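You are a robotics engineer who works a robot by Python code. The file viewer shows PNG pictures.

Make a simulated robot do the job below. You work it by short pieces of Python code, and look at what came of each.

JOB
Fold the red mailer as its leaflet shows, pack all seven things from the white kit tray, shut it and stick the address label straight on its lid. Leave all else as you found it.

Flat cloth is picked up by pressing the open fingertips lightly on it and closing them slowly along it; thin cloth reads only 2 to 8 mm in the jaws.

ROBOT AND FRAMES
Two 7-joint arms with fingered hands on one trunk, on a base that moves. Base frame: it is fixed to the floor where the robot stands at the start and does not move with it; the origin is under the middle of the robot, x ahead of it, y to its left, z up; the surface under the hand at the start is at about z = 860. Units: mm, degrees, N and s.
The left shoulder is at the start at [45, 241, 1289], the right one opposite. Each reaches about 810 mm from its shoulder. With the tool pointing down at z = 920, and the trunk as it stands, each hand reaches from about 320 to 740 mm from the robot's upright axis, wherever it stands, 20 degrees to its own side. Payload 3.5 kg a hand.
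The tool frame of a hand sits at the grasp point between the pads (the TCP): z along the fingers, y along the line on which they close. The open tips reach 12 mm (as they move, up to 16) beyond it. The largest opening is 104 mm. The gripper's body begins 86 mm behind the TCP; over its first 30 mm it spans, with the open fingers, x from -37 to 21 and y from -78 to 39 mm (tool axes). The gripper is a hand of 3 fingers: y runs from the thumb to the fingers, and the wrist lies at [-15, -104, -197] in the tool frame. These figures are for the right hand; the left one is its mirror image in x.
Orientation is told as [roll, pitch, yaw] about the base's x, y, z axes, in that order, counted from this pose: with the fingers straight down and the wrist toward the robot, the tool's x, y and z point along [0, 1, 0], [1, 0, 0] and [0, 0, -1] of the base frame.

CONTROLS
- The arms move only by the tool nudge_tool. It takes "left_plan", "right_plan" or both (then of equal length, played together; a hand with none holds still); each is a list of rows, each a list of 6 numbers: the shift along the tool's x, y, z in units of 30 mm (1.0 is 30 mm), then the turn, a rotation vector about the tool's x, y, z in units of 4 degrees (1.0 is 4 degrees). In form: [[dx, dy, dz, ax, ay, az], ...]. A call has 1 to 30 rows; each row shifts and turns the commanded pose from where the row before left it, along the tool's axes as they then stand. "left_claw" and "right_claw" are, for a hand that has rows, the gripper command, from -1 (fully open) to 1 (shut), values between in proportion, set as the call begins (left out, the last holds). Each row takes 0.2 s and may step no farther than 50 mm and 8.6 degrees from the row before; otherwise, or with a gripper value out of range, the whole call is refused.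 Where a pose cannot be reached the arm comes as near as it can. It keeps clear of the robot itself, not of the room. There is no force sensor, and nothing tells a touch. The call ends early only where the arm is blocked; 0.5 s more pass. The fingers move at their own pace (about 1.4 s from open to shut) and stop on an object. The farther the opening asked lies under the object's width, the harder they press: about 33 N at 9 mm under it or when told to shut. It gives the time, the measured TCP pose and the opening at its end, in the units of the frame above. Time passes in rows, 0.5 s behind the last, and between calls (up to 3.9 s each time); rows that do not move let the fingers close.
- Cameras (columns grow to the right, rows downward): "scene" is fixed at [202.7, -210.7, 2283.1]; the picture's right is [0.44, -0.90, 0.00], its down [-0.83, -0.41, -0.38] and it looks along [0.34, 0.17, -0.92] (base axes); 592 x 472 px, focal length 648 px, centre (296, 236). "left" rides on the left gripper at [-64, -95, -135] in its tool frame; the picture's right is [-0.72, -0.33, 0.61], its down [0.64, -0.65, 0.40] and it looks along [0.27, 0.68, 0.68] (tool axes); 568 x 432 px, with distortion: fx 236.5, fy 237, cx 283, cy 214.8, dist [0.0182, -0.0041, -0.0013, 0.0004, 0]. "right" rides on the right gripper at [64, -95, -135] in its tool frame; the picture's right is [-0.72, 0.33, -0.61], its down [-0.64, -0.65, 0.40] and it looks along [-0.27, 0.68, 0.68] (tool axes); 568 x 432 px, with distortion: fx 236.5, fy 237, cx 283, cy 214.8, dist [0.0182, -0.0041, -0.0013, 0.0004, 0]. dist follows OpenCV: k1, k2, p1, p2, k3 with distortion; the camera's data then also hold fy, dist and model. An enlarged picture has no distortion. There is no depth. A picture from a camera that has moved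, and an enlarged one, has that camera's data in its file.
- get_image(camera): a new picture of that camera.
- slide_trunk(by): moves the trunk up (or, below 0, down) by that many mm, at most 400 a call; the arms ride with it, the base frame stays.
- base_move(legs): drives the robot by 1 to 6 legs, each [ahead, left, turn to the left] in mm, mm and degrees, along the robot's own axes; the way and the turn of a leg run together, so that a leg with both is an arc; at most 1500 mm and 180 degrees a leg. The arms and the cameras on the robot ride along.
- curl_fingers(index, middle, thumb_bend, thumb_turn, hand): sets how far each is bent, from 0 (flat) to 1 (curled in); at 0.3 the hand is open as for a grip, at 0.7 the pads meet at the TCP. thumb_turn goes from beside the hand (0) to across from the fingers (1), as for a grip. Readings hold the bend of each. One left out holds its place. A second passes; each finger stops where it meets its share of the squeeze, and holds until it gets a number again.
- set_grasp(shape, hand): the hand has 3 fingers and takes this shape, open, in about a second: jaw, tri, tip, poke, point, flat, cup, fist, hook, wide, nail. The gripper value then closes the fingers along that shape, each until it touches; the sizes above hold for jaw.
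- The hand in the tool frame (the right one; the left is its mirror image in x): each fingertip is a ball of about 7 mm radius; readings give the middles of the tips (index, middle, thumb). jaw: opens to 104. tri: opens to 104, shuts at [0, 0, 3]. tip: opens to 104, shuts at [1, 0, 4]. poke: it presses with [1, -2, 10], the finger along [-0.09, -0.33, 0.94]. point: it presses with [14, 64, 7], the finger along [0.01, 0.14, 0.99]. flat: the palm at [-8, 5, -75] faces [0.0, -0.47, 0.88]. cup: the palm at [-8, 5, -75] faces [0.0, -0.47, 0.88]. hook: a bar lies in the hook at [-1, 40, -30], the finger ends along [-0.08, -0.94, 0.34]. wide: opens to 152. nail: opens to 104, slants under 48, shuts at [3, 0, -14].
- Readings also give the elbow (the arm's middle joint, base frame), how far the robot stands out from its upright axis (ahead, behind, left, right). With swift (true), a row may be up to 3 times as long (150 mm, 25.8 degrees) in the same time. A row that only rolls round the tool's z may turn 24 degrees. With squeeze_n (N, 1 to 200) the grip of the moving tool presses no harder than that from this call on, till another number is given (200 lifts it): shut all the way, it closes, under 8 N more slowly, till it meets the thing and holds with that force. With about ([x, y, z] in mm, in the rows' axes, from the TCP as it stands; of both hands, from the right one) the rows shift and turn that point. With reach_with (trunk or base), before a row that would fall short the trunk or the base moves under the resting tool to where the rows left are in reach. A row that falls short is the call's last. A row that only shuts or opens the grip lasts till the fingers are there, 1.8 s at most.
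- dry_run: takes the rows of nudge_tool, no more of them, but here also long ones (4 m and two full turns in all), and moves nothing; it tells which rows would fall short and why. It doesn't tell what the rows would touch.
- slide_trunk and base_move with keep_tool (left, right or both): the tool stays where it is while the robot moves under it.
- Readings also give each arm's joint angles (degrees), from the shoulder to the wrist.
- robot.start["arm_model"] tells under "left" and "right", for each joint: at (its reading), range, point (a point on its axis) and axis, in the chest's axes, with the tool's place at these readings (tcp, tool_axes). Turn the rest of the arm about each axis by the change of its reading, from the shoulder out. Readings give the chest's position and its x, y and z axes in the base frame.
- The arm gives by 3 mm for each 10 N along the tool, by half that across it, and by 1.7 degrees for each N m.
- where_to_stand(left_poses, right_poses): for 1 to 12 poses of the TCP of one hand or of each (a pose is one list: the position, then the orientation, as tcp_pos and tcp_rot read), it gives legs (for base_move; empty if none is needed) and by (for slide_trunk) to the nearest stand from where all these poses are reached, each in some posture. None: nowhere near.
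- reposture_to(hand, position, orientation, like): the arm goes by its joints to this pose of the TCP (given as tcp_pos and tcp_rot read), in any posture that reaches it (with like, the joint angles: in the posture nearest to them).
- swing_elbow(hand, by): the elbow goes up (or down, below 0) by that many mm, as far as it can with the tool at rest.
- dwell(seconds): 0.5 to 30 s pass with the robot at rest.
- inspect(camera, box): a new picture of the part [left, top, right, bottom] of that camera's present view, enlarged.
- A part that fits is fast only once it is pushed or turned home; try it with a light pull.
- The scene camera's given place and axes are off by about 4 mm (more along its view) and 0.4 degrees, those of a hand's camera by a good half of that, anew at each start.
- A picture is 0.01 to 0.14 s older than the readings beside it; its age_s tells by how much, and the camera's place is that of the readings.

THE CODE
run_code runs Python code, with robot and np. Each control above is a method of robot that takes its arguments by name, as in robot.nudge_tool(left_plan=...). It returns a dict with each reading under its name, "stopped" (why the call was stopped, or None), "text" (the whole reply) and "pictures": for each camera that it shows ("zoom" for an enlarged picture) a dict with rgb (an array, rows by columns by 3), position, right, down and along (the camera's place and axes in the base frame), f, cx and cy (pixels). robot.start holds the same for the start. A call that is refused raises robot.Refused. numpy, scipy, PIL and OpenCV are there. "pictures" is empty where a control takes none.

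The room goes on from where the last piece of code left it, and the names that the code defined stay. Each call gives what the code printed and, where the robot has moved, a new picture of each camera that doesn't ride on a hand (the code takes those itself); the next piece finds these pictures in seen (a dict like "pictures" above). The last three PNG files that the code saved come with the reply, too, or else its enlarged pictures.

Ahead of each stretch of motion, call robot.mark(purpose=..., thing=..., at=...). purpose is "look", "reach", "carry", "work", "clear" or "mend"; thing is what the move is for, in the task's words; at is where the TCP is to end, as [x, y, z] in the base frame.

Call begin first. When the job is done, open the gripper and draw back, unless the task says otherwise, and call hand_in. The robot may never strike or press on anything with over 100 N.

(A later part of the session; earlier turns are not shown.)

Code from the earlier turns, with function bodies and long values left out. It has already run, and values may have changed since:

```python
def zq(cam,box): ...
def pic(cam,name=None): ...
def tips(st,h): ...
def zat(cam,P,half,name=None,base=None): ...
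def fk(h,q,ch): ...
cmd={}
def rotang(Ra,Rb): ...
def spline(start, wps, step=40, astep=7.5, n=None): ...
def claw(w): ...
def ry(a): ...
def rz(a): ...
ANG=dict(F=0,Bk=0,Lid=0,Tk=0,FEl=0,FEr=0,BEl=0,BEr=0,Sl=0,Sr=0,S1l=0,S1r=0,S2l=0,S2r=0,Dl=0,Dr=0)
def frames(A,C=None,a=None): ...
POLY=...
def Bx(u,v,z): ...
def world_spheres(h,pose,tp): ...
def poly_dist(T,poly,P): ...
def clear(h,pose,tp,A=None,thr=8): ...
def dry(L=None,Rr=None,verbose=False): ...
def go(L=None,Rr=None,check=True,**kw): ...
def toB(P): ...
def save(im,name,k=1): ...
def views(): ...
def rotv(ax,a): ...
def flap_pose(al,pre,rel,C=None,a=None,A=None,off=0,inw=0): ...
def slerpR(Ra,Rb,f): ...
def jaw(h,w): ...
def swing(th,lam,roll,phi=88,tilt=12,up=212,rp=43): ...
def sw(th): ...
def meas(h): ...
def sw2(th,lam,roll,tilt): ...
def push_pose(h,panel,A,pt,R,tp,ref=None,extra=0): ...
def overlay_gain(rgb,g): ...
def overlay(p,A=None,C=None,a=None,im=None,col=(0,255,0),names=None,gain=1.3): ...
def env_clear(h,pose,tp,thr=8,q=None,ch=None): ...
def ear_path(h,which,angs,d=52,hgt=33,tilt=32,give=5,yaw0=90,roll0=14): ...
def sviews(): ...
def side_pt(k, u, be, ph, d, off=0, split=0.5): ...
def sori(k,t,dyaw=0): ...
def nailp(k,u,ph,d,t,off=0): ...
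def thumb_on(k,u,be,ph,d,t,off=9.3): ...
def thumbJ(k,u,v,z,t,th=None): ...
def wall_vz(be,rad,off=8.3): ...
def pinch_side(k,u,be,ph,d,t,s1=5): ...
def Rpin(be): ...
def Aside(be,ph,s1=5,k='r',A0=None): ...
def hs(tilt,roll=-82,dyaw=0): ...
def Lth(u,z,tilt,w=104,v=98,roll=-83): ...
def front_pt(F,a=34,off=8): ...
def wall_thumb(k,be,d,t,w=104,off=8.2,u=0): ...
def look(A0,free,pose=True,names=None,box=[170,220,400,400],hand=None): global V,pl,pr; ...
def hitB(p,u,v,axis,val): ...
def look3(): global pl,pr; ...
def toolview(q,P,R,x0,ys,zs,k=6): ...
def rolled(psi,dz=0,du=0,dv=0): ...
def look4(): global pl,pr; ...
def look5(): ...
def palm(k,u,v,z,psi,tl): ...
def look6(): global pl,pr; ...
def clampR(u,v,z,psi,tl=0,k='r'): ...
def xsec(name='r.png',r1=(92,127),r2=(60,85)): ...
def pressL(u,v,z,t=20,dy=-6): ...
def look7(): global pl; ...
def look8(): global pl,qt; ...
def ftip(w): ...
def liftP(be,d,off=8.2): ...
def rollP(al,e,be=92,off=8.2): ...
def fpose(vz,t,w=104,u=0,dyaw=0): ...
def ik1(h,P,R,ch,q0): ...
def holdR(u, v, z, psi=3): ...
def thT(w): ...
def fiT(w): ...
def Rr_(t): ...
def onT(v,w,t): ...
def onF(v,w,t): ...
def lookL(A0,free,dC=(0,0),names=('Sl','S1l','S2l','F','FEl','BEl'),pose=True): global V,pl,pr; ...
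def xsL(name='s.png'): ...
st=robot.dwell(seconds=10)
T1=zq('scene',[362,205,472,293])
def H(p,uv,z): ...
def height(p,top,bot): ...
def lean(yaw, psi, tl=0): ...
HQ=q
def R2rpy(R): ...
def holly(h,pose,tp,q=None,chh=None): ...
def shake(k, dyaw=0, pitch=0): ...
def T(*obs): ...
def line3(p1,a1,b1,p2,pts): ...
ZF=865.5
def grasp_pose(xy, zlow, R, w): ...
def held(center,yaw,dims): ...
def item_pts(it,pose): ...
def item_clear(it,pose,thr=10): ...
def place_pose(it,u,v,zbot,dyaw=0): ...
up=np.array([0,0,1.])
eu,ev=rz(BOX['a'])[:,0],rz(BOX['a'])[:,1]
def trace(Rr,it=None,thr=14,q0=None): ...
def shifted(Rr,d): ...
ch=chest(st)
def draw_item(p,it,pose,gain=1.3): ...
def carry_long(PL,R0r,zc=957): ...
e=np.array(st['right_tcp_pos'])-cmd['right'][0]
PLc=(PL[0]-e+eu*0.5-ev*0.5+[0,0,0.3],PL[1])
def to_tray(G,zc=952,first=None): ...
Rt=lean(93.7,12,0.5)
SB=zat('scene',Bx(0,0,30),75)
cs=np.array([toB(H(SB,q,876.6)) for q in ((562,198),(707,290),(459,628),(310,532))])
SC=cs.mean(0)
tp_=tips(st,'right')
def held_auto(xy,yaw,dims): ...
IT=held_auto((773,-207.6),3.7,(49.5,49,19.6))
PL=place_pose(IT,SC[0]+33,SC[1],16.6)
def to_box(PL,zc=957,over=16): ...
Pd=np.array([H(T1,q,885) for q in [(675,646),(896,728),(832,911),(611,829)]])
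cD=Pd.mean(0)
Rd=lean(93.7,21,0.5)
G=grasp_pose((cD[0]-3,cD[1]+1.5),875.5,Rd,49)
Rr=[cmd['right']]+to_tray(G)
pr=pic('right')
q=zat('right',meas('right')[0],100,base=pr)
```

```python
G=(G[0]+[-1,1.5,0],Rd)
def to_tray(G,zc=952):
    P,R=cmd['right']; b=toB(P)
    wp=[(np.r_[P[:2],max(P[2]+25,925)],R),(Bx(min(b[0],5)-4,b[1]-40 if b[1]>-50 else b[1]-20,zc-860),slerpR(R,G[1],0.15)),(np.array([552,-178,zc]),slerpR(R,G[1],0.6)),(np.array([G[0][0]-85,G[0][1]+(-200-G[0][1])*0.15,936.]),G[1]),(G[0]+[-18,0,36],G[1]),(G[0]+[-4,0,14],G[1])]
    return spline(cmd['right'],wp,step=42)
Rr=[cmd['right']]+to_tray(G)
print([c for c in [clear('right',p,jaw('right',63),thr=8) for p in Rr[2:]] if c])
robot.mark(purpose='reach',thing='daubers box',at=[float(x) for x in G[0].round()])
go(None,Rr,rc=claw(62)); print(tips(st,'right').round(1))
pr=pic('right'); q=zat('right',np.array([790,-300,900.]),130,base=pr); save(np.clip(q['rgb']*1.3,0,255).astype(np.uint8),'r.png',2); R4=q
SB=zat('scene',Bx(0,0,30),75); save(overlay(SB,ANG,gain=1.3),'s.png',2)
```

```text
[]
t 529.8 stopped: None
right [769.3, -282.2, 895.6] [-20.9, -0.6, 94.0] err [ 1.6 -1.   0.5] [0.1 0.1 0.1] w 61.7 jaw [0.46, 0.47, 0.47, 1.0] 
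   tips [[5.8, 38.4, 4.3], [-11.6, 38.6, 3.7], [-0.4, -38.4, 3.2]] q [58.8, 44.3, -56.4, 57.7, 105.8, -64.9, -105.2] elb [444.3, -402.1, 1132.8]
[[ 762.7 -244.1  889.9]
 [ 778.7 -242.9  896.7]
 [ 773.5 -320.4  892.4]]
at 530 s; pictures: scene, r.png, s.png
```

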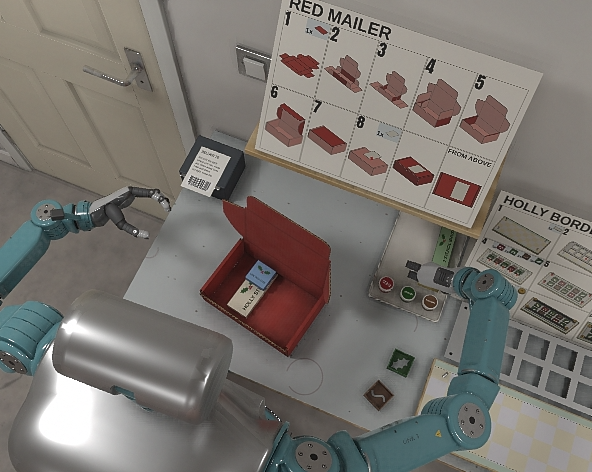

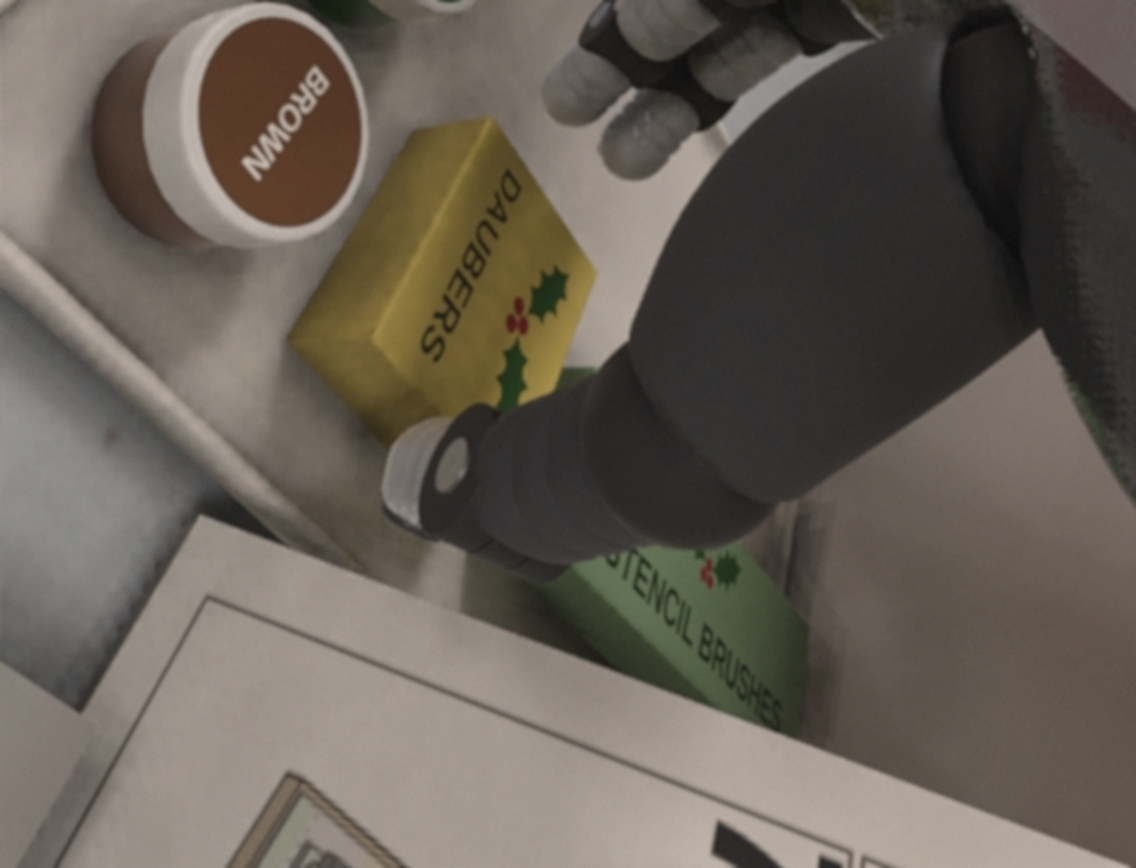

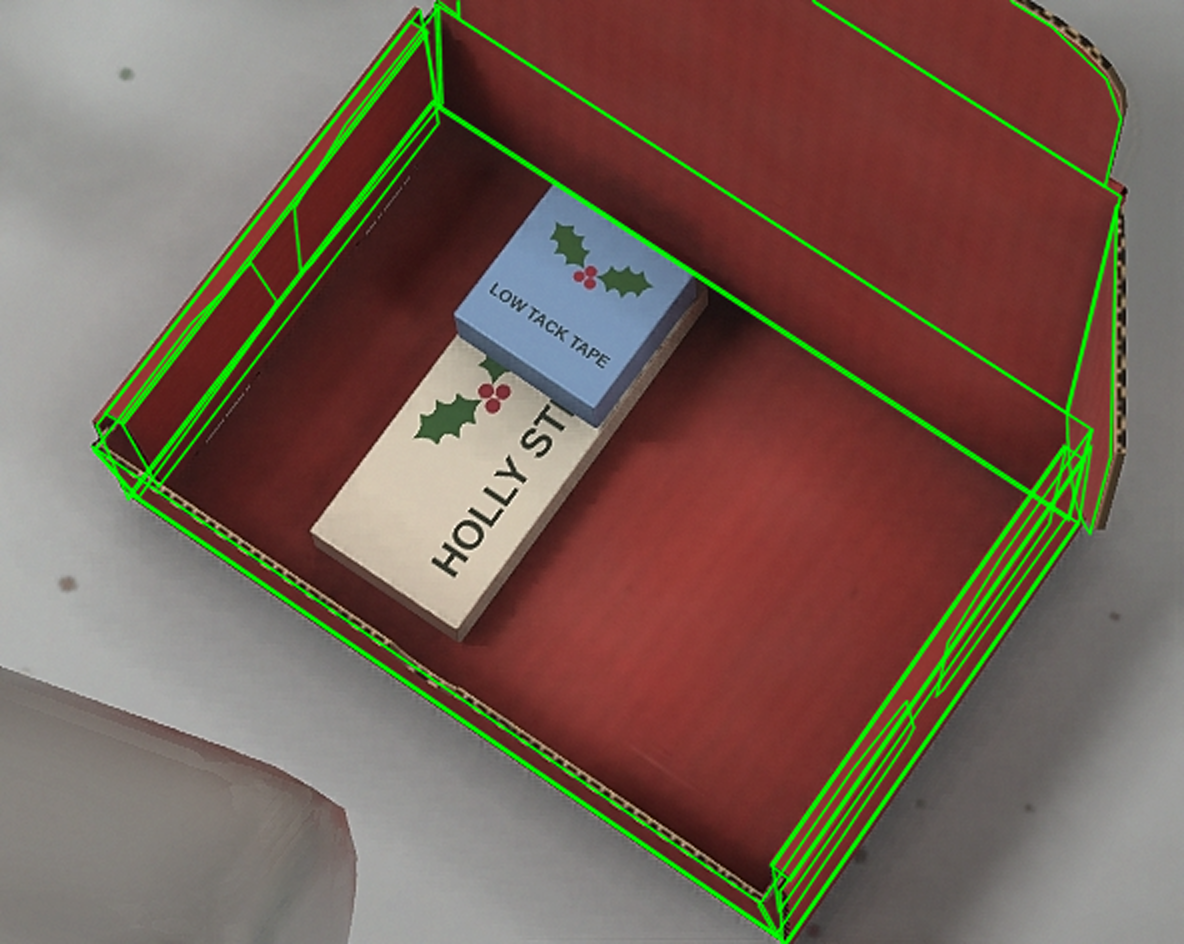

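```python
print('holly corner',T((R4,(200,514)),(HQ,(346,745))),'brush FR',H(R4,(795,738),883.5).round(1),'FL',H(R4,(807,628),883.5).round(1))
print('holly edge',line3(HQ,(346,745),(650,121),R4,[(400,589),(700,698),(1100,843)]))
G=(G[0]+[0,1,0.3],Rd)
go(None,[(G[0]+[-1,0,4],Rd),G],quiet=True)
go(None,[cmd['right']],rc=1,squeeze_n=15); print(tips(st,'right').round(1))
assert 38<st['right_grip_width']<52
IT=held_auto(cD[:2],3.7,(44.6,49,19.4))
PL=place_pose(IT,-17,SC[1],16.6)
Rr=[(cmd['right'][0]+[-1,1,9],Rd)]+to_box(PL)+[(PL[0]+up*5+[-0.5,-1.5,0],PL[1]),(PL[0]+[-0.5,-1.5,-0.8],PL[1])]
trace(Rr,IT,thr=11); ok=dry(None,Rr)
```

```text
holly corner (array([ 759.8, -337.2,  868.3]), [1.4, 1.4]) brush FR [ 935.3 -281.   883.5] FL [ 930.7 -256.1  883.5]
holly edge [[771.2, -336.8, 897.6], [790.3, -335.4, 933.2], [811.9, -333.9, 973.6]]
t 532.1 stopped: None
right [772.6, -280.7, 882.4] [-20.9, -0.3, 93.8] err [ 0.9 -0.5  1. ] [-0.2  0.1 -0.1] w 42.7 jaw [0.53, 0.53, 0.54, 1.0] 
   tips [[5.1, 29.1, 4.3], [-10.9, 29.0, 4.5], [0.1, -29.6, 3.9]] q [58.4, 42.2, -56.2, 54.0, 105.5, -64.5, -107.6] elb [450.0, -393.2, 1131.6]
[[ 767.4 -251.8  876.7]
 [ 782.4 -251.   882.2]
 [ 775.9 -310.1  878.6]]
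[ 771. -279.  890.] [ 249. -283.   30.] q2 44 q4 58 {}   H 17
[ 768. -279.  914.] [ 246. -283.   54.] q2 46 q4 62 {}   H 27
[ 738. -262.  929.] [ 214. -271.   69.] q2 53 q4 77 {}   H 62
[ 700. -242.  938.] [ 174. -256.   78.] q2 59 q4 92 {}   H 104
[ 667. -226.  945.] [ 139. -245.   85.] q2 64 q4 103 {}   H 140
[ 633. -210.  951.] [ 103. -234.   91.] q2 68 q4 113 {}   H 176
[ 600. -192.  954.] [  68. -222.   94.] q2 71 q4 122 {}   H 211
[ 564. -173.  956.] [  29. -208.   96.] q2 73 q4 132 {}   H 251
[ 540. -149.  957.] [   2. -188.   97.] q2 72 q4 139 {}   H 283
[ 533. -117.  957.] [  -9. -157.   97.] q2 64 q4 141 {}   H 308
[529. -77. 957.] [ -19. -118.   97.] q2 55 q4 142 {'Sr': 8.7, 'S1r': 7.6, 'S2r': 7.6}   H 337
[527. -37. 957.] [-27. -79.  97.] q2 44 q4 141 {'S1r': 8.7, 'S2r': 8.7}   H 367
[529.   5. 956.] [-31. -37.  96.] q2 34 q4 137 {}   H 344
[537.  50. 952.] [-29.   9.  92.] q2 24 q4 130 {}   H 323
[545.  74. 945.] [-26.  34.  85.] q2 19 q4 125 {}   H 319
[548.  76. 909.] [-22.  36.  49.] q2 20 q4 121 {}   H 325
[547.  75. 898.] [-23.  35.  38.] q2 21 q4 120 {}   H 327
[547.  75. 893.] [-23.  35.  33.] q2 21 q4 119 {}   H 329
at 532 s; pictures: scene
```

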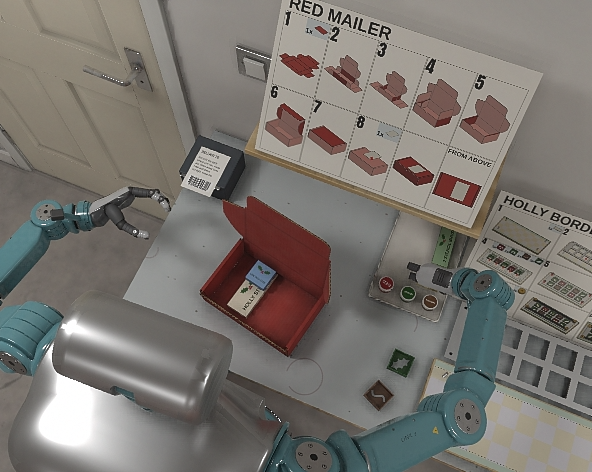

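```python
BL=np.array([755.0,-337.6,861.]); TL=np.array([890.,-329.3,1121.]); eH=(TL-BL)/np.linalg.norm(TL-BL)
Rr2=[(p[0]+np.array([10,0,2.5])*np.exp(-((p[0][1]+85)/75)**2),p[1]) if p[0][0]<600 and p[0][2]>950 else p for p in Rr]
print([(item_clear(IT,p,9),clear('right',p,st['right_fingertips'],thr=10)) for p in Rr2[6:13]])
robot.mark(purpose='carry',thing='daubers box',at=[float(x) for x in PL[0].round()])
go(None,Rr2); print(toB(item_pts(IT,meas('right'))).min(0).round(1),toB(item_pts(IT,meas('right'))).max(0).round(1))
pr=pic('right'); q=zat('right',meas('right')[0],100,base=pr); save(np.clip(q['rgb']*1.3,0,255).astype(np.uint8),'r.png',2)
# plan the brush box
for yaw,psi,w,xy in ((88,30,88,(830,-262.5)),(88,26,88,(830,-262.5)),(80,26,88,(832,-262.5)),(80,22,92,(832,-261))):
    Rb=lean(yaw,psi,0); Gb=grasp_pose(xy,874.5,Rb,w); T_=Gb[0]+np.array(jaw('right',w))@Rb.T
    q,e=ik1('right',Gb[0],Rb,ch,[55,35,-40,50,95,-66,-120.]); print(yaw,psi,T_.round(1).tolist(),holly('right',Gb,jaw('right',w),q,ch),holly('right',Gb,jaw('right',36),q,ch),q.round())
```

```text
[({}, ''), ({}, 'Dr-finger:9.8'), ({}, ''), ({}, ''), ({}, ''), ({}, ''), ({}, '')]
t 536.2 stopped: None
right [547.9, 75.1, 895.6] [-21.3, -0.5, 82.2] err [0.4 0.4 2.9] [ 0.1 -0.4  0.4] w 42.6 jaw [0.54, 0.54, 0.54, 1.0] 
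   tips [[5.0, 27.5, 4.3], [-10.9, 29.0, 4.5], [-1.2, -29.9, 3.6]] q [44.4, 21.8, -76.5, 118.9, 23.7, -66.5, -1.4] elb [435.8, -297.5, 1038.9]
[-39.4  10.2  18.5] [ 5.7 59.6 38.4]
88 30 [[825.5, -211.3, 874.5], [840.3, -211.8, 883.0], [826.7, -313.4, 878.4]] (1, 'thumb') (9, 'thumb') [  54.   33.  -41.   50.   91.  -59. -108.]
88 26 [[825.3, -211.3, 874.5], [840.5, -211.8, 882.0], [826.7, -313.4, 878.0]] (1, 'thumb') (8, 'thumb') [  58.   31.  -42.   44.   91.  -62. -108.]
80 26 [[834.4, -211.1, 874.5], [849.5, -213.8, 882.0], [821.6, -312.5, 878.0]] (7, 'thumb') (14, 'thumb') [ 55.  34. -42.  52.  87. -56. -95.]
80 22 [[834.5, -207.6, 874.5], [850.1, -210.4, 880.9], [821.2, -312.9, 877.7]] (7, 'thumb') (14, 'wrist') [ 58.  31. -44.  46.  88. -60. -95.]
at 536 s; pictures: scene, r.png
```

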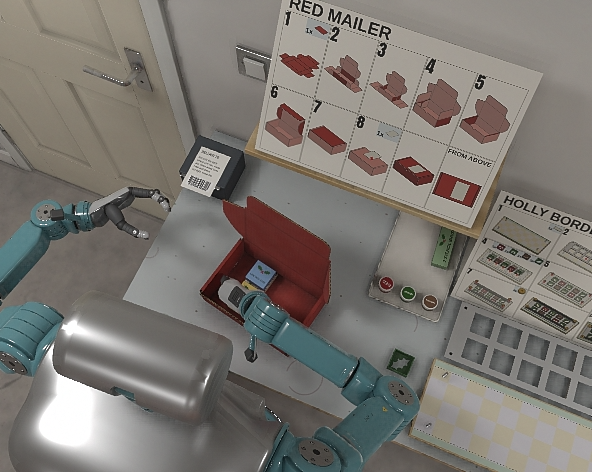

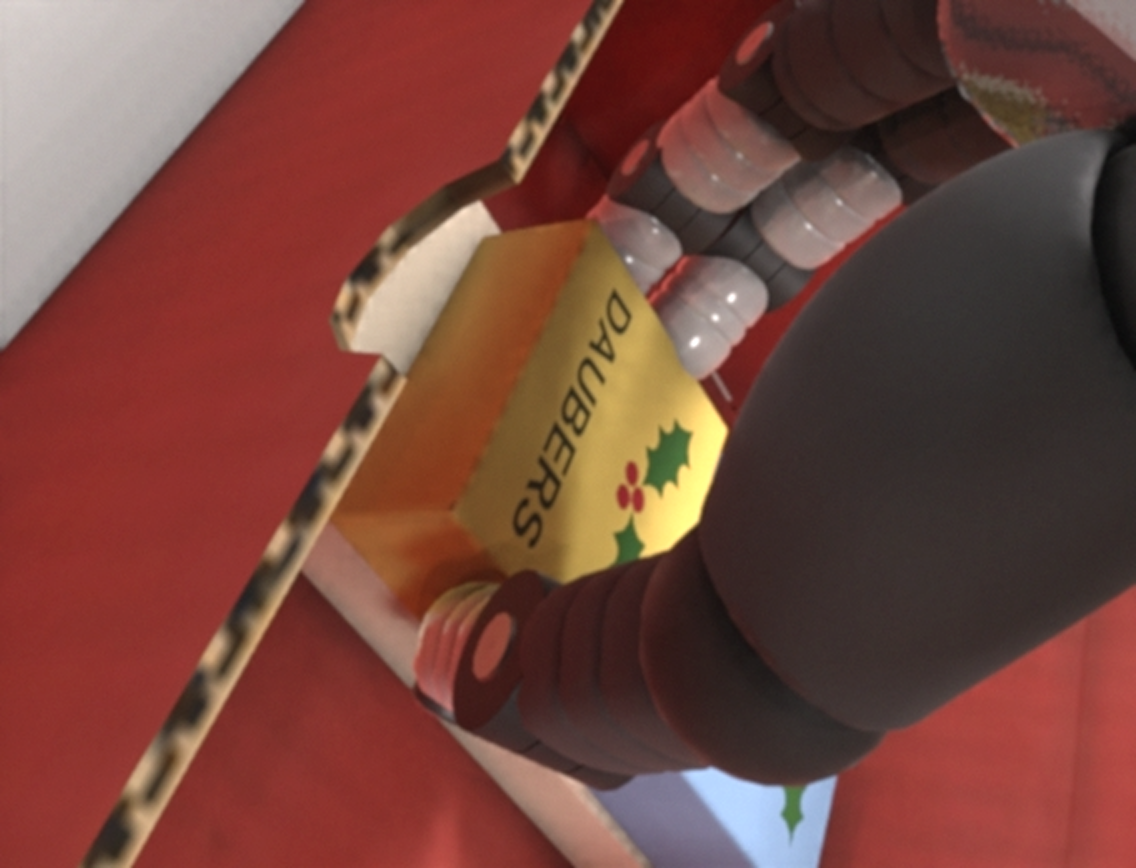

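```python
Rb=lean(83,23,0); Gb=grasp_pose((836,-262),874.3,Rb,88); T_=Gb[0]+np.array([[6,51,4],[-11,51,4],[0,-52,3]])@Rb.T
Gb=(Gb[0]+np.array([829.5,-313.8,0])-np.r_[T_[2][:2],0]+[-1,0.7,0],Rb); G=Gb
q,e=ik1('right',Gb[0],Rb,ch,[55,35,-40,50,95,-66,-120.]); print(Gb[0],holly('right',Gb,jaw('right',88),q,ch),q.round())
P,R=cmd['right']; b=toB(P)
out1=[cmd['right'],(P+up*14,R),(P+up*34,R)]
wp=[(Bx(-14,-10,92),slerpR(R,Rb,0.2)),(np.array([556,-175,952.]),lean(86,21)),(np.array([740,-240,932.]),Rb),(Gb[0]+[-22,5,36],Rb),(Gb[0]+[-7,1,17],Rb)]
Rr=spline(out1[-1],wp,step=42)
print([c for c in [clear('right',p,jaw('right',88),thr=8) for p in Rr] if c],[holly('right',p,jaw('right',88))[0] for p in Rr[-4:]],dry(None,out1+Rr+[Gb]))
robot.mark(purpose='clear',thing='daubers box',at=[float(x) for x in out1[-1][0].round()])
go(None,out1,rc=claw(62),quiet=True)
robot.mark(purpose='reach',thing='brush box',at=[float(x) for x in Gb[0].round()])
go(None,Rr,rc=claw(89)); print(tips(st,'right').round(1))
pr=pic('right'); q=zat('right',np.array([820,-295,900.]),130,base=pr); save(np.clip(q['rgb']*1.3,0,255).astype(np.uint8),'r.png',2); R4=q
SB=zat('scene',Bx(0,0,30),75); save(overlay(SB,ANG,gain=1.3),'s.png',2)
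```

```text
[ 833.67 -261.34  880.33] (4, 'thumb') [  60.   30.  -43.   41.   89.  -61. -102.]
[] [69, 39, 16, 7] True
t 541.8 stopped: None
right [826.9, -261.8, 897.4] [-23.0, 0.2, 82.9] err [ 0.2 -1.5  0.1] [-0.2  0.  -0.1] w 88.3 jaw [0.36, 0.36, 0.36, 0.98] 
   tips [[5.7, 50.2, 3.7], [-10.7, 51.9, 3.7], [0.1, -52.2, 2.4]] q [63.2, 36.2, -57.5, 49.0, 100.1, -56.9, -96.9] elb [475.8, -369.2, 1137.5]
[[ 829.3 -211.5  891.6]
 [ 844.5 -211.7  898. ]
 [ 821.3 -313.7  895.3]]
at 542 s; pictures: scene, r.png, s.png
```

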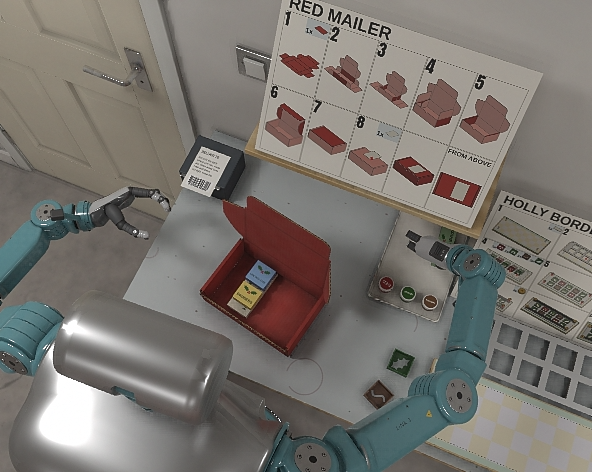

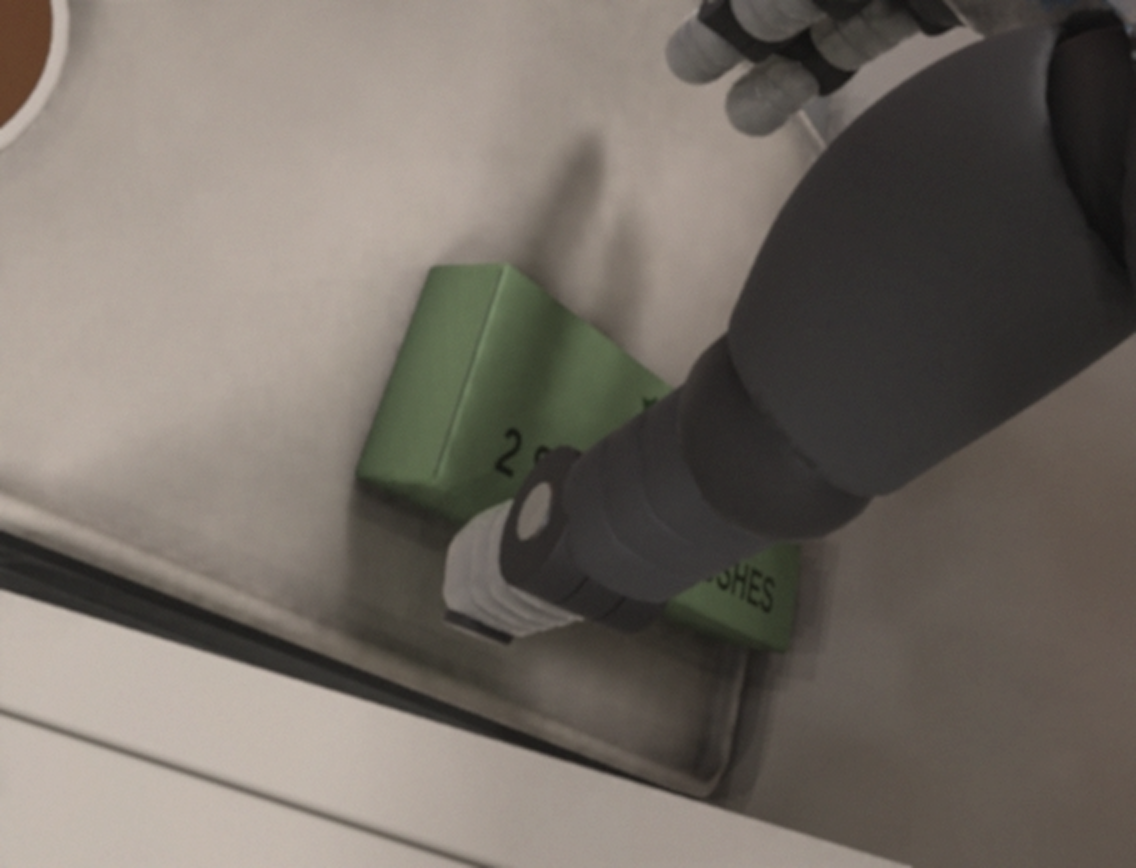

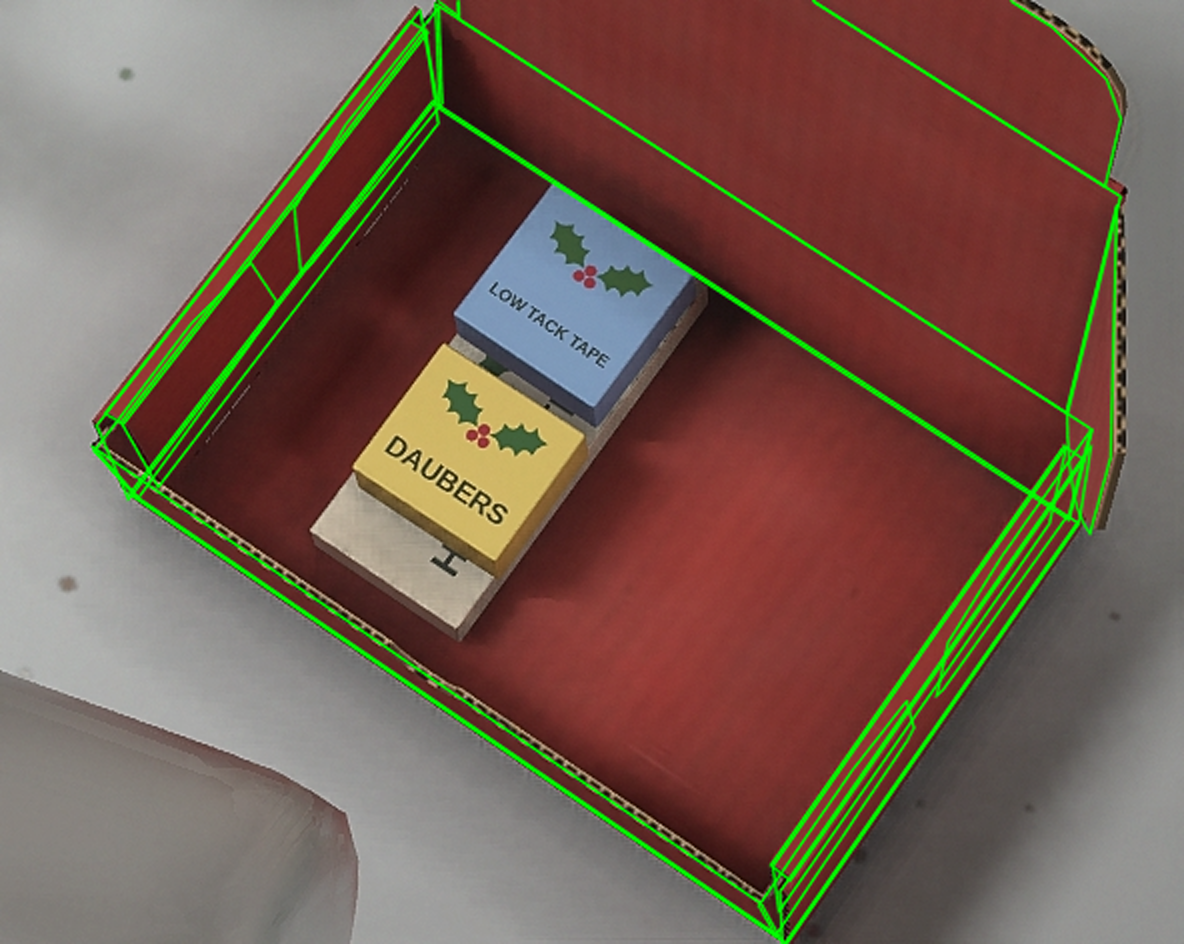

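```python
print(T((R4,(507,264)),(T1,(753,617))),T((R4,(437,483)),(T1,(917,667))),H(R4,(786,650),884).round(1))
G=(Gb[0]+[0.5,0.8,0.5],Rb)
go(None,[(G[0]+[-3,0,7],Rb),(G[0]+[-0.5,0,1.5],Rb),G],quiet=True); print(tips(st,'right').round(1))
go(None,[cmd['right']],rc=1,squeeze_n=18); print(tips(st,'right').round(1))
pr=pic('right'); q=zat('right',np.array([840,-270,880.]),130,base=pr); save(np.clip(q['rgb']*1.3,0,255).astype(np.uint8),'r.png',2); R4=q
T3=zq('scene',[362,205,472,293]); save(np.clip(T3['rgb']*1.3,0,255).astype(np.uint8),'s.png',2)
```

```text
(array([ 813.3, -270.3,  881.6]), [0.5, 0.5]) (array([ 817.6, -305.5,  882.3]), [1.2, 1.2]) [ 934.5 -291.   884. ]
[[ 838.1 -210.6  874.8]
 [ 853.3 -210.8  881.2]
 [ 830.1 -312.8  878.5]]
t 545.4 stopped: None
right [835.5, -261.2, 880.6] [-23.0, 0.3, 82.9] err [ 1.3 -0.7 -0.2] [-0.3  0.  -0.1] w 30.7 jaw [0.61, 0.59, 0.56, 1.0] 
   tips [[6.3, 19.3, 4.0], [-11.0, 21.5, 3.2], [0.3, -27.3, 3.1]] q [63.8, 31.8, -56.5, 40.3, 100.7, -57.2, -102.6] elb [484.7, -348.8, 1134.1]
[[ 833.7 -241.6  874.4]
 [ 849.4 -241.3  881.8]
 [ 833.1 -288.4  877.8]]
at 545 s; pictures: scene, r.png, s.png
```

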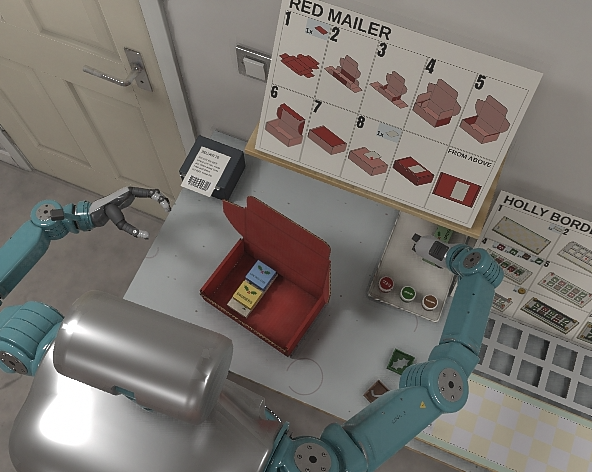

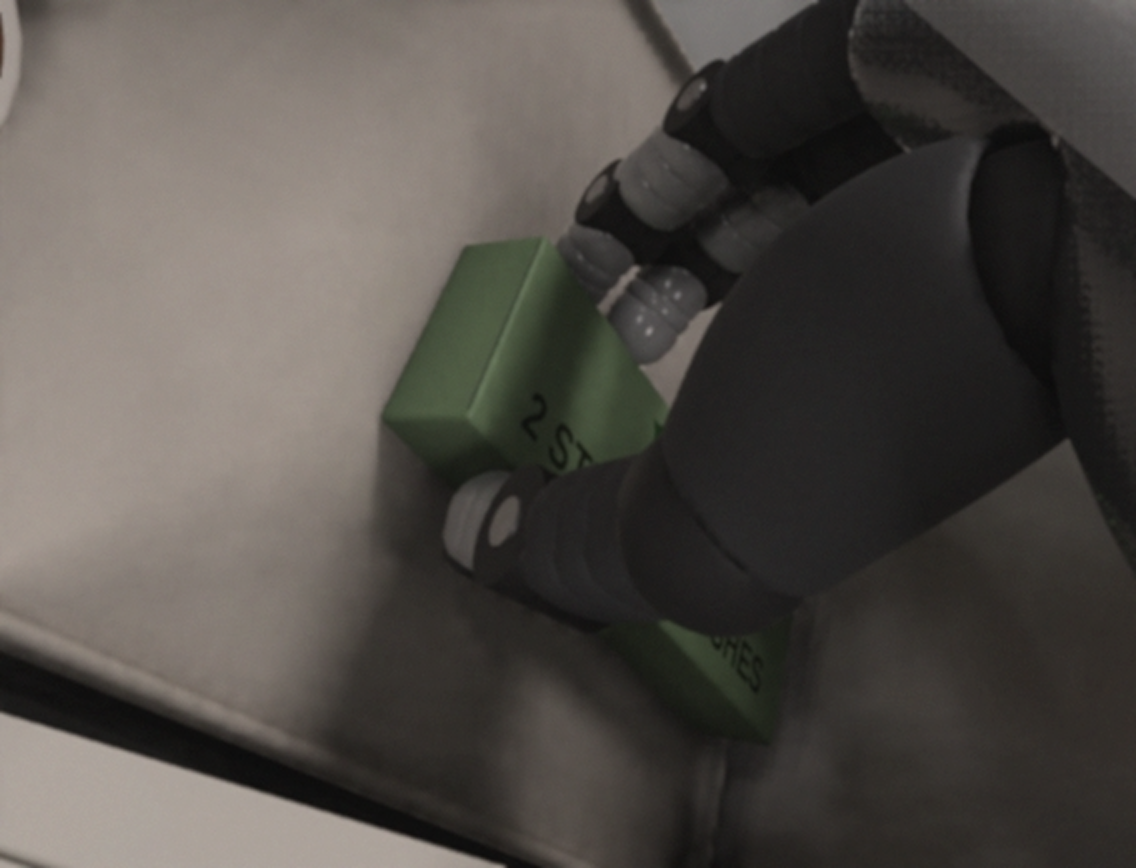

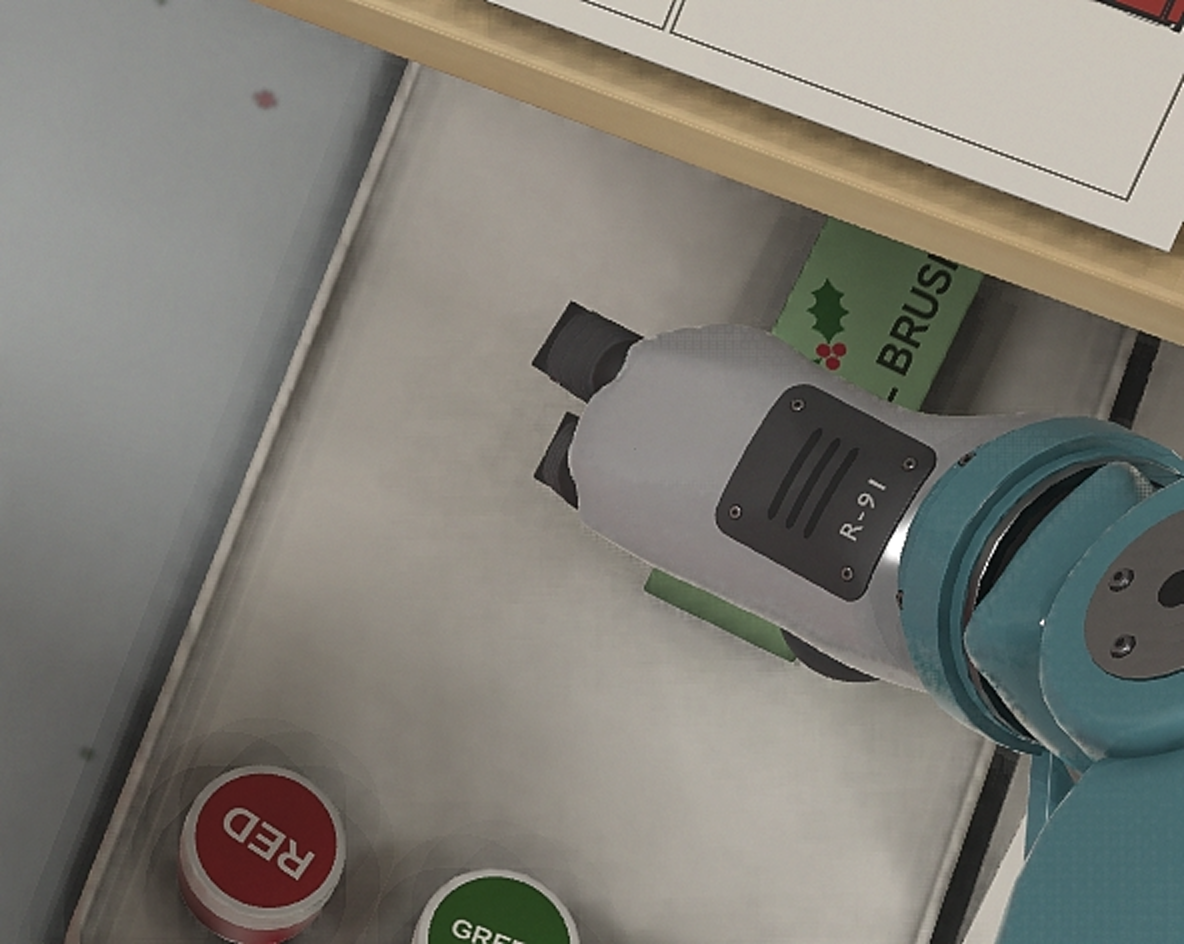

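```python
NL=H(R4,(546,238),883); NR=H(R4,(468,420),883); FRp=H(R4,(769,742),883); print(NL.round(1),NR.round(1),FRp.round(1),H(T3,(828,217),883).round(1),H(T3,(775,331),883).round(1),H(T3,(644,591),ZF).round(1),H(T3,(795,661),ZF).round(1))
yawB=np.degrees(np.arctan2(*(FRp-NR)[1::-1])); print(yawB,np.linalg.norm(FRp-NR))
IT=held((NL+NR)/2+rz(yawB)@np.array([60,0,-8.7]),yawB,(120,36,17.5))
P0,R0r=cmd['right']
robot.mark(purpose='carry',thing='brush box',at=[float(x) for x in place_pose(IT,8,SC[1],36.2)[0].round()])
go(None,[(P0+[-2,0,6],R0r),(P0+[-8,2,20],R0r),(P0+[-25,10,36],R0r),(P0+[-55,24,48],R0r),(P0+[-85,38,54],R0r)],squeeze_n=25)
pr=pic('right'); P_,R_=meas('right')
R5=zat('right',P_+R_@IT['p'],120,base=pr); save(draw_item(R5,IT,(P_,R_)),'r.png')
S5=zat('scene',P_+R_@IT['p'],55); save(draw_item(S5,IT,(P_,R_)),'s.png')
```

```text
[ 813.3 -248.7  883. ] [ 812.  -283.3  883. ] [ 932.8 -287.4  883. ] [ 908.1 -251.   883. ] [ 877.5 -250.4  883. ] [ 815.9 -247.8  865.5] [ 815.3 -283.2  865.5]
-1.9431985964613998 120.84496390495379
t 546.9 stopped: None
right [749.9, -221.9, 933.2] [-23.0, 0.3, 82.8] err [ 0.7  0.6 -1.6] [-0.3  0.  -0.2] w 27.6 jaw [0.62, 0.6, 0.56, 1.0] 
   tips [[5.0, 17.8, 4.1], [-11.1, 19.9, 2.2], [-0.6, -25.2, 2.7]] q [58.5, 52.5, -62.1, 87.1, 91.3, -49.1, -69.7] elb [423.8, -432.5, 1148.2]
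at 547 s; pictures: scene, r.png, s.png
```

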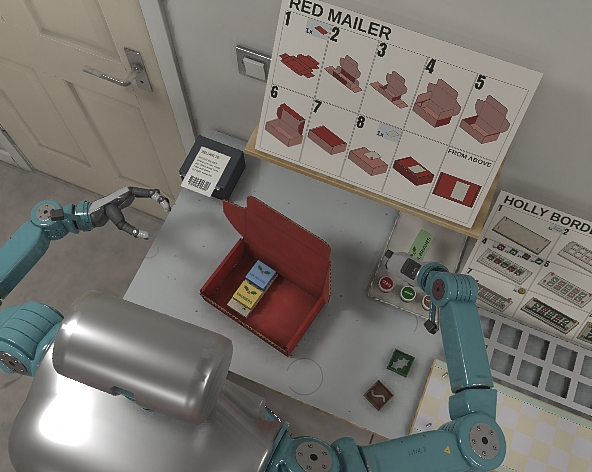

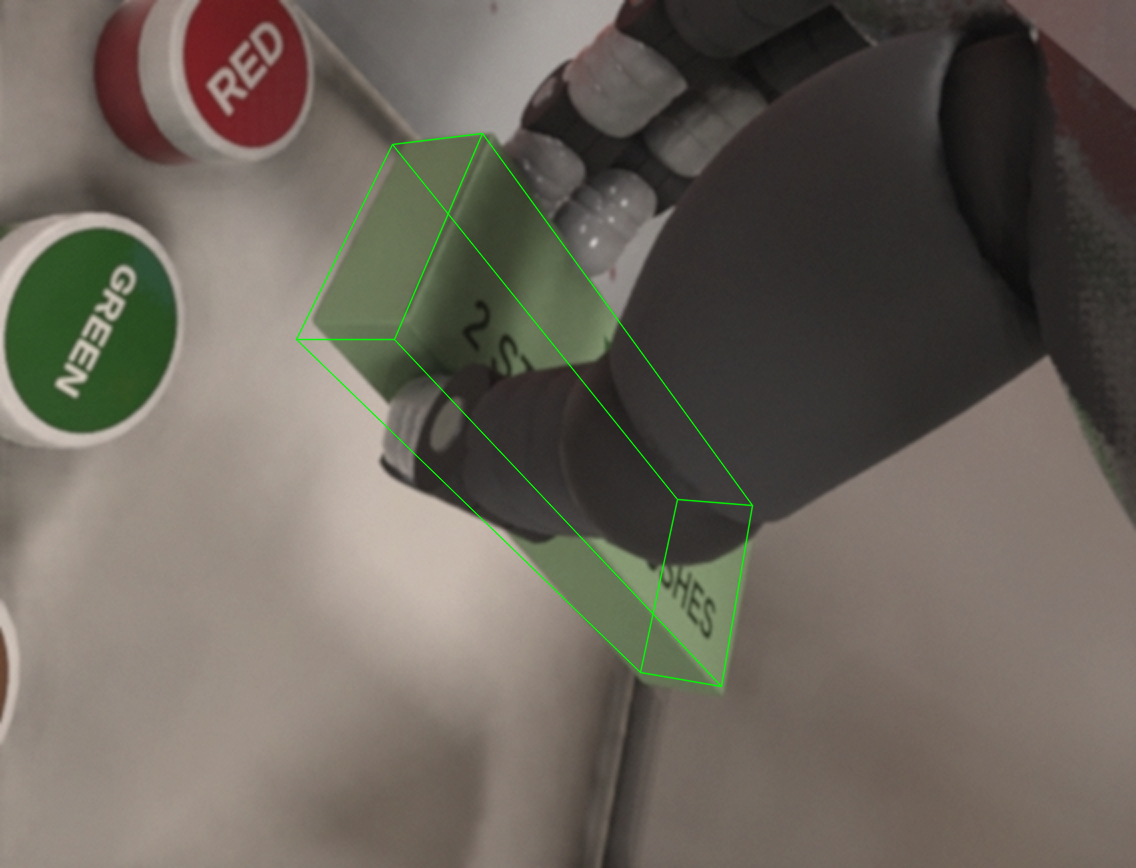

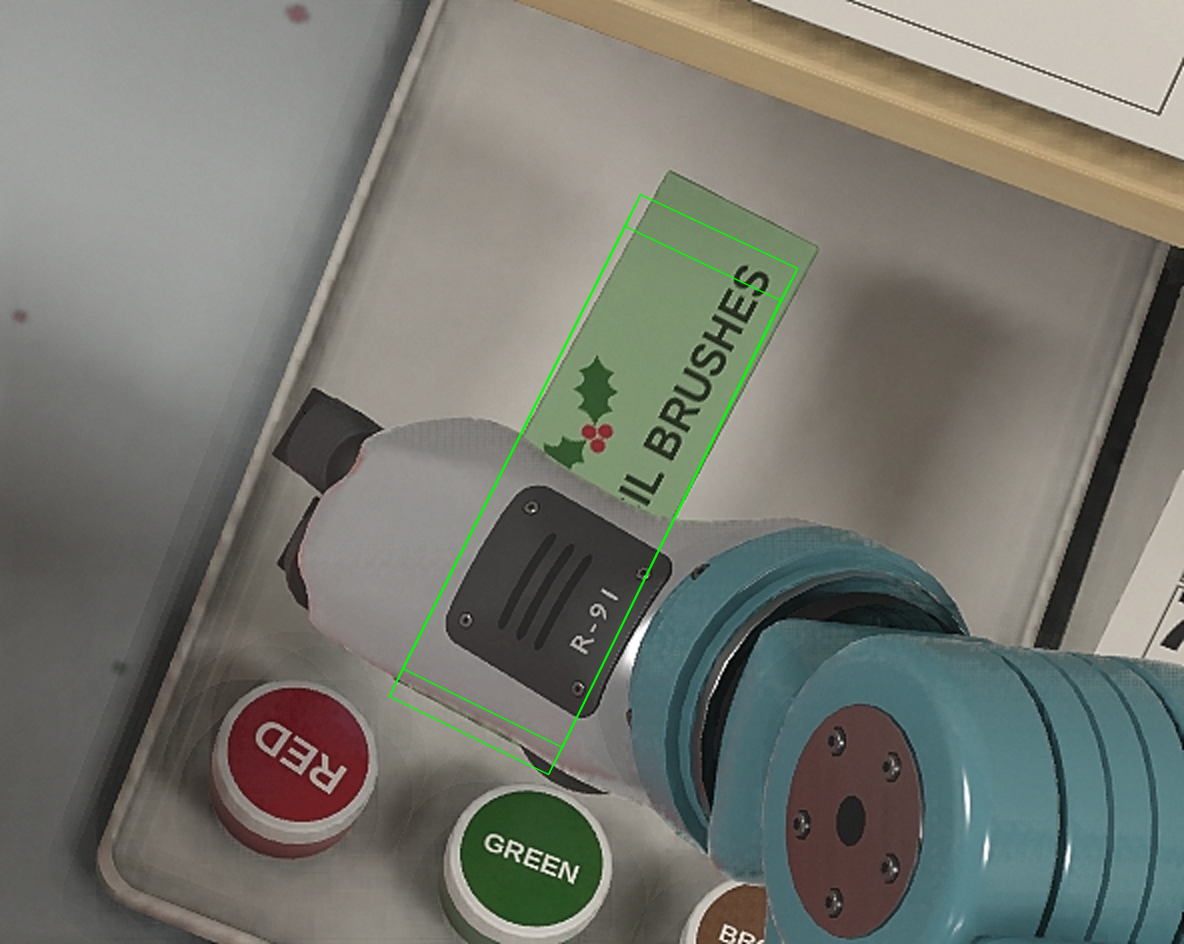

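```python
FRp,e_=T((R5,(722,692)),(S5,(818,247))); print(FRp,e_); FLp=H(S5,(668,171),FRp[2]); print(FLp.round(1))
ztop=(P_+R_@IT['p'])[2]+8.7; print(ztop)
NR=H(R5,(406,323),ztop); NL=H(R5,(494,136),ztop); print(NR.round(1),NL.round(1),np.linalg.norm((FRp+FLp-NR-NL)/2))
ax=(FRp+FLp-NR-NL)/2; Lb=np.linalg.norm(ax); yawB=np.degrees(np.arctan2(ax[1],ax[0])); pit=np.degrees(np.arcsin(-ax[2]/Lb)); print(Lb,yawB,pit)
IT=held((FRp+FLp+NR+NL)/4-[0,0,8.7],yawB,(Lb,36,17.5)); IT['R']=IT['R']@ry(pit)
PL=place_pose(IT,8,SC[1],36.4); print(toB(PL[0]).round(1))
P0,R0r=cmd['right']
def evalp(Rr):
    q=np.array(st['right_joint angles']); m4=0; cl=99; hc=99
    for p in Rr:
        q,e=ik1('right',p[0],p[1],ch,q); m4=max(m4,q[3]+e); c=item_clear(IT,p,30); cl=min([cl]+list(c.values()))
        P,rr,n=world_spheres('right',p,st['right_fingertips']); T_=frames(ANG); hc=min(hc,min((poly_dist(T_[k],POLY[k],P)-rr).min() for k in ('Dr','Lid','Tk','S1r','F')))
    return round(m4),round(cl,1),round(hc,1)
for sw,x1,x2 in ((35,510,505),(50,520,520),(65,535,535),(80,540,550)):
    wp=[(np.array([620,-218,950.]),rz(sw*0.25)@R0r),(np.array([x1,-190,958.]),rz(sw*0.8)@R0r),(np.array([x2-5,-120,958.]),rz(sw)@R0r),(np.array([x2-8,-40,958.]),rz(sw*0.62)@R0r),(np.r_[PL[0][:2],952]-eu*5-ev*12,rz(4)@PL[1]),(PL[0]+up*18-eu,PL[1])]
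    Rr=spline(cmd['right'],wp,step=40,astep=8); print(sw,len(Rr),evalp(Rr[:-2]),dry(None,Rr))
```

```text
[ 853.3 -249.8  933.5] [1.5, 1.5]
[ 856.2 -216.4  933.5]
935.6
[ 727.4 -241.6  935.6] [ 730.4 -207.   935.6] 126.16621478924374
126.16621478924374 -4.000542437011185 0.9537156490480018
[-34.4  39.8  51.8]
35 14 (141, 1.0, np.float64(15.7)) True
50 16 (136, -0.5, np.float64(13.6)) True
65 19 (132, 0.1, np.float64(15.6)) True
80 22 (131, 4.2, np.float64(-1.0)) True
at 547 s; pictures: scene
```

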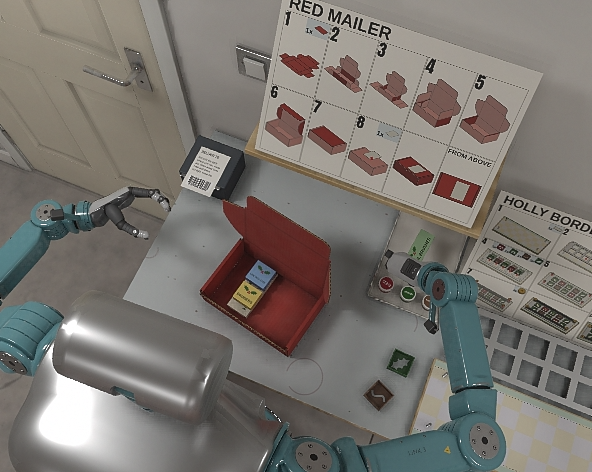

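```python
from scipy.optimize import minimize
pts_=fk('right',np.array(st['right_joint angles']),ch)[2]; SHO=pts_[1]; print(SHO)
qq=np.array(st['right_joint angles']); qq[3]=139; pp=fk('right',qq,ch)[2]; dmin=np.linalg.norm(pp[5]-pp[1]); wt=R_.T@(pts_[5]-P_); print(dmin,wt)
T_=frames(ANG)
def mk(x):
    wp=[(np.array([x[0],x[1],951.]),rz(x[2])@R0r),(np.array([x[3],x[4],958.]),rz(x[5])@R0r),(np.array([x[6],x[7],958.]),rz(x[8])@R0r),(np.array([x[9],x[10],958.]),rz(x[11])@R0r),(np.r_[PL[0][:2],951]-eu*4-ev*10,rz(3)@PL[1]),(PL[0]+up*18-eu,PL[1])]
    return wp
def cost(x):
    Rr=spline(cmd['right'],mk(x),n=40); c=0
    for p in Rr[:-4]:
        Pi=item_pts(IT,p); d=min(poly_dist(T_[k],POLY[k],Pi).min() for k in ('Dr','Lid'))-1.1; c+=max(0,15-d)**2
        c+=max(0,dmin-np.linalg.norm(p[0]+p[1]@wt-SHO))**2
    L=sum(np.linalg.norm(Rr[i+1][0]-Rr[i][0])+3*rotang(Rr[i][1],Rr[i+1][1]) for i in range(39))
    Ps=np.array([p[0] for p in Rr]); return c+0.2*L+0.05*(np.diff(Ps,2,axis=0)**2).sum()
x0=np.array([620,-225,8,500,-205,32,490,-130,42,500,-45,28.])
s_=minimize(cost,x0,method='Powell',options=dict(maxfev=700,xtol=0.5,ftol=1e-3)); print(s_.x.round(),s_.fun)
Rr=spline(cmd['right'],mk(s_.x),step=38,astep=8); trace(Rr+[PL],IT,thr=14); print(dry(None,Rr+[PL]))
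```

```text
[ 248.59 -210.43 1258.34]
257.87625186646073 [ -15.26 -105.6  -196.68]
[ 624. -224.    8.  518. -199.   32.  482. -123.   39.  502.  -42.   28.] 166.24474450322188
[ 713. -224.  940.] [ 184. -236.   80.] q2 59 q4 97 {}   H 107
[ 677. -224.  945.] [ 149. -242.   85.] q2 65 q4 105 {}   H 131
[ 642. -224.  949.] [ 114. -247.   89.] q2 70 q4 112 {}   H 157
[ 607. -223.  952.] [  80. -252.   92.] q2 75 q4 118 {}   H 184
[ 571. -218.  955.] [  43. -252.   95.] q2 79 q4 123 {}   H 214
[ 537. -208.  957.] [   8. -247.   97.] q2 81 q4 127 {}   H 245
[ 513. -195.  958.] [ -18. -237.   98.] q2 81 q4 130 {}   H 269
[ 493. -165.  958.] [ -42. -210.   98.] q2 78 q4 135 {}   H 298
[ 482. -127.  958.] [ -58. -174.   98.] q2 71 q4 138 {'BEr': 12.4, 'Sr': 9.6, 'S1r': 8.4, 'S2r': 8.4}   H 323
[487. -92. 958.] [ -59. -139.   98.] q2 64 q4 139 {'FEr': 12.8, 'Sr': 10.4, 'S1r': 8.5, 'S2r': 8.5}   H 341
[497. -57. 958.] [ -53. -103.   98.] q2 55 q4 139 {'F': 13.1, 'FEr': 13.2, 'Sr': 10.9, 'S1r': 9.8, 'S2r': 9.8}   H 353
[506. -24. 958.] [-49. -69.  98.] q2 46 q4 138 {}   H 352
[514.   9. 957.] [-46. -35.  97.] q2 37 q4 137 {}   H 339
[522.  40. 955.] [-43.  -3.  95.] q2 28 q4 134 {}   H 322
[529.  66. 952.] [-40.  23.  92.] q2 20 q4 130 {'Bk': 13.9, 'Lid': 12.8}   H 316
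[536.  82. 930.] [-35.  40.  70.] q2 16 q4 125 {'Bk': 8.0, 'Lid': 9.5}   H 321
[537.  82. 912.] [-34.  40.  52.] q2 17 q4 123 {'Bk': 5.3}   H 324
True
at 547 s; pictures: scene
```

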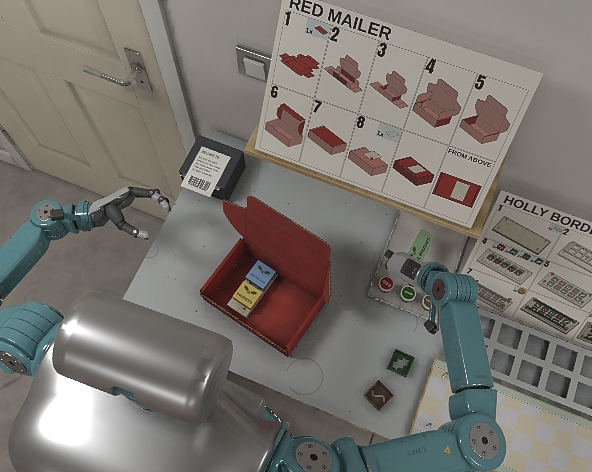

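```python
Rr=[(p[0]+[0,0,3*(p[0][2]>950)],p[1]) for p in Rr]
go(None,Rr)
pr=pic('right'); P_,R_=meas('right')
R5=zat('right',P_+R_@IT['p'],120,base=pr); save(draw_item(R5,IT,(P_,R_)),'r.png')
S5=zat('scene',P_+R_@IT['p'],55); save(draw_item(S5,IT,(P_,R_)),'s.png'); print(toB(item_pts(IT,(P_,R_))).min(0).round(1),toB(item_pts(IT,(P_,R_))).max(0).round(1))
```

```text
t 550.8 stopped: None
right [536.1, 81.5, 928.0] [-23.9, 0.3, 78.4] err [ 0.4 -0.2 -1.8] [-0.   0.1 -0.1] w 26.4 jaw [0.61, 0.6, 0.55, 1.0] 
   tips [[7.6, 17.8, 4.5], [-12.3, 20.2, 3.1], [0.9, -25.1, 3.0]] q [42.1, 17.0, -74.2, 124.6, 17.3, -78.8, 1.3] elb [432.3, -270.2, 1028.5]
[-55.7  17.8  52.5] [70.5 53.9 70.1]
at 551 s; pictures: scene, r.png, s.png
```

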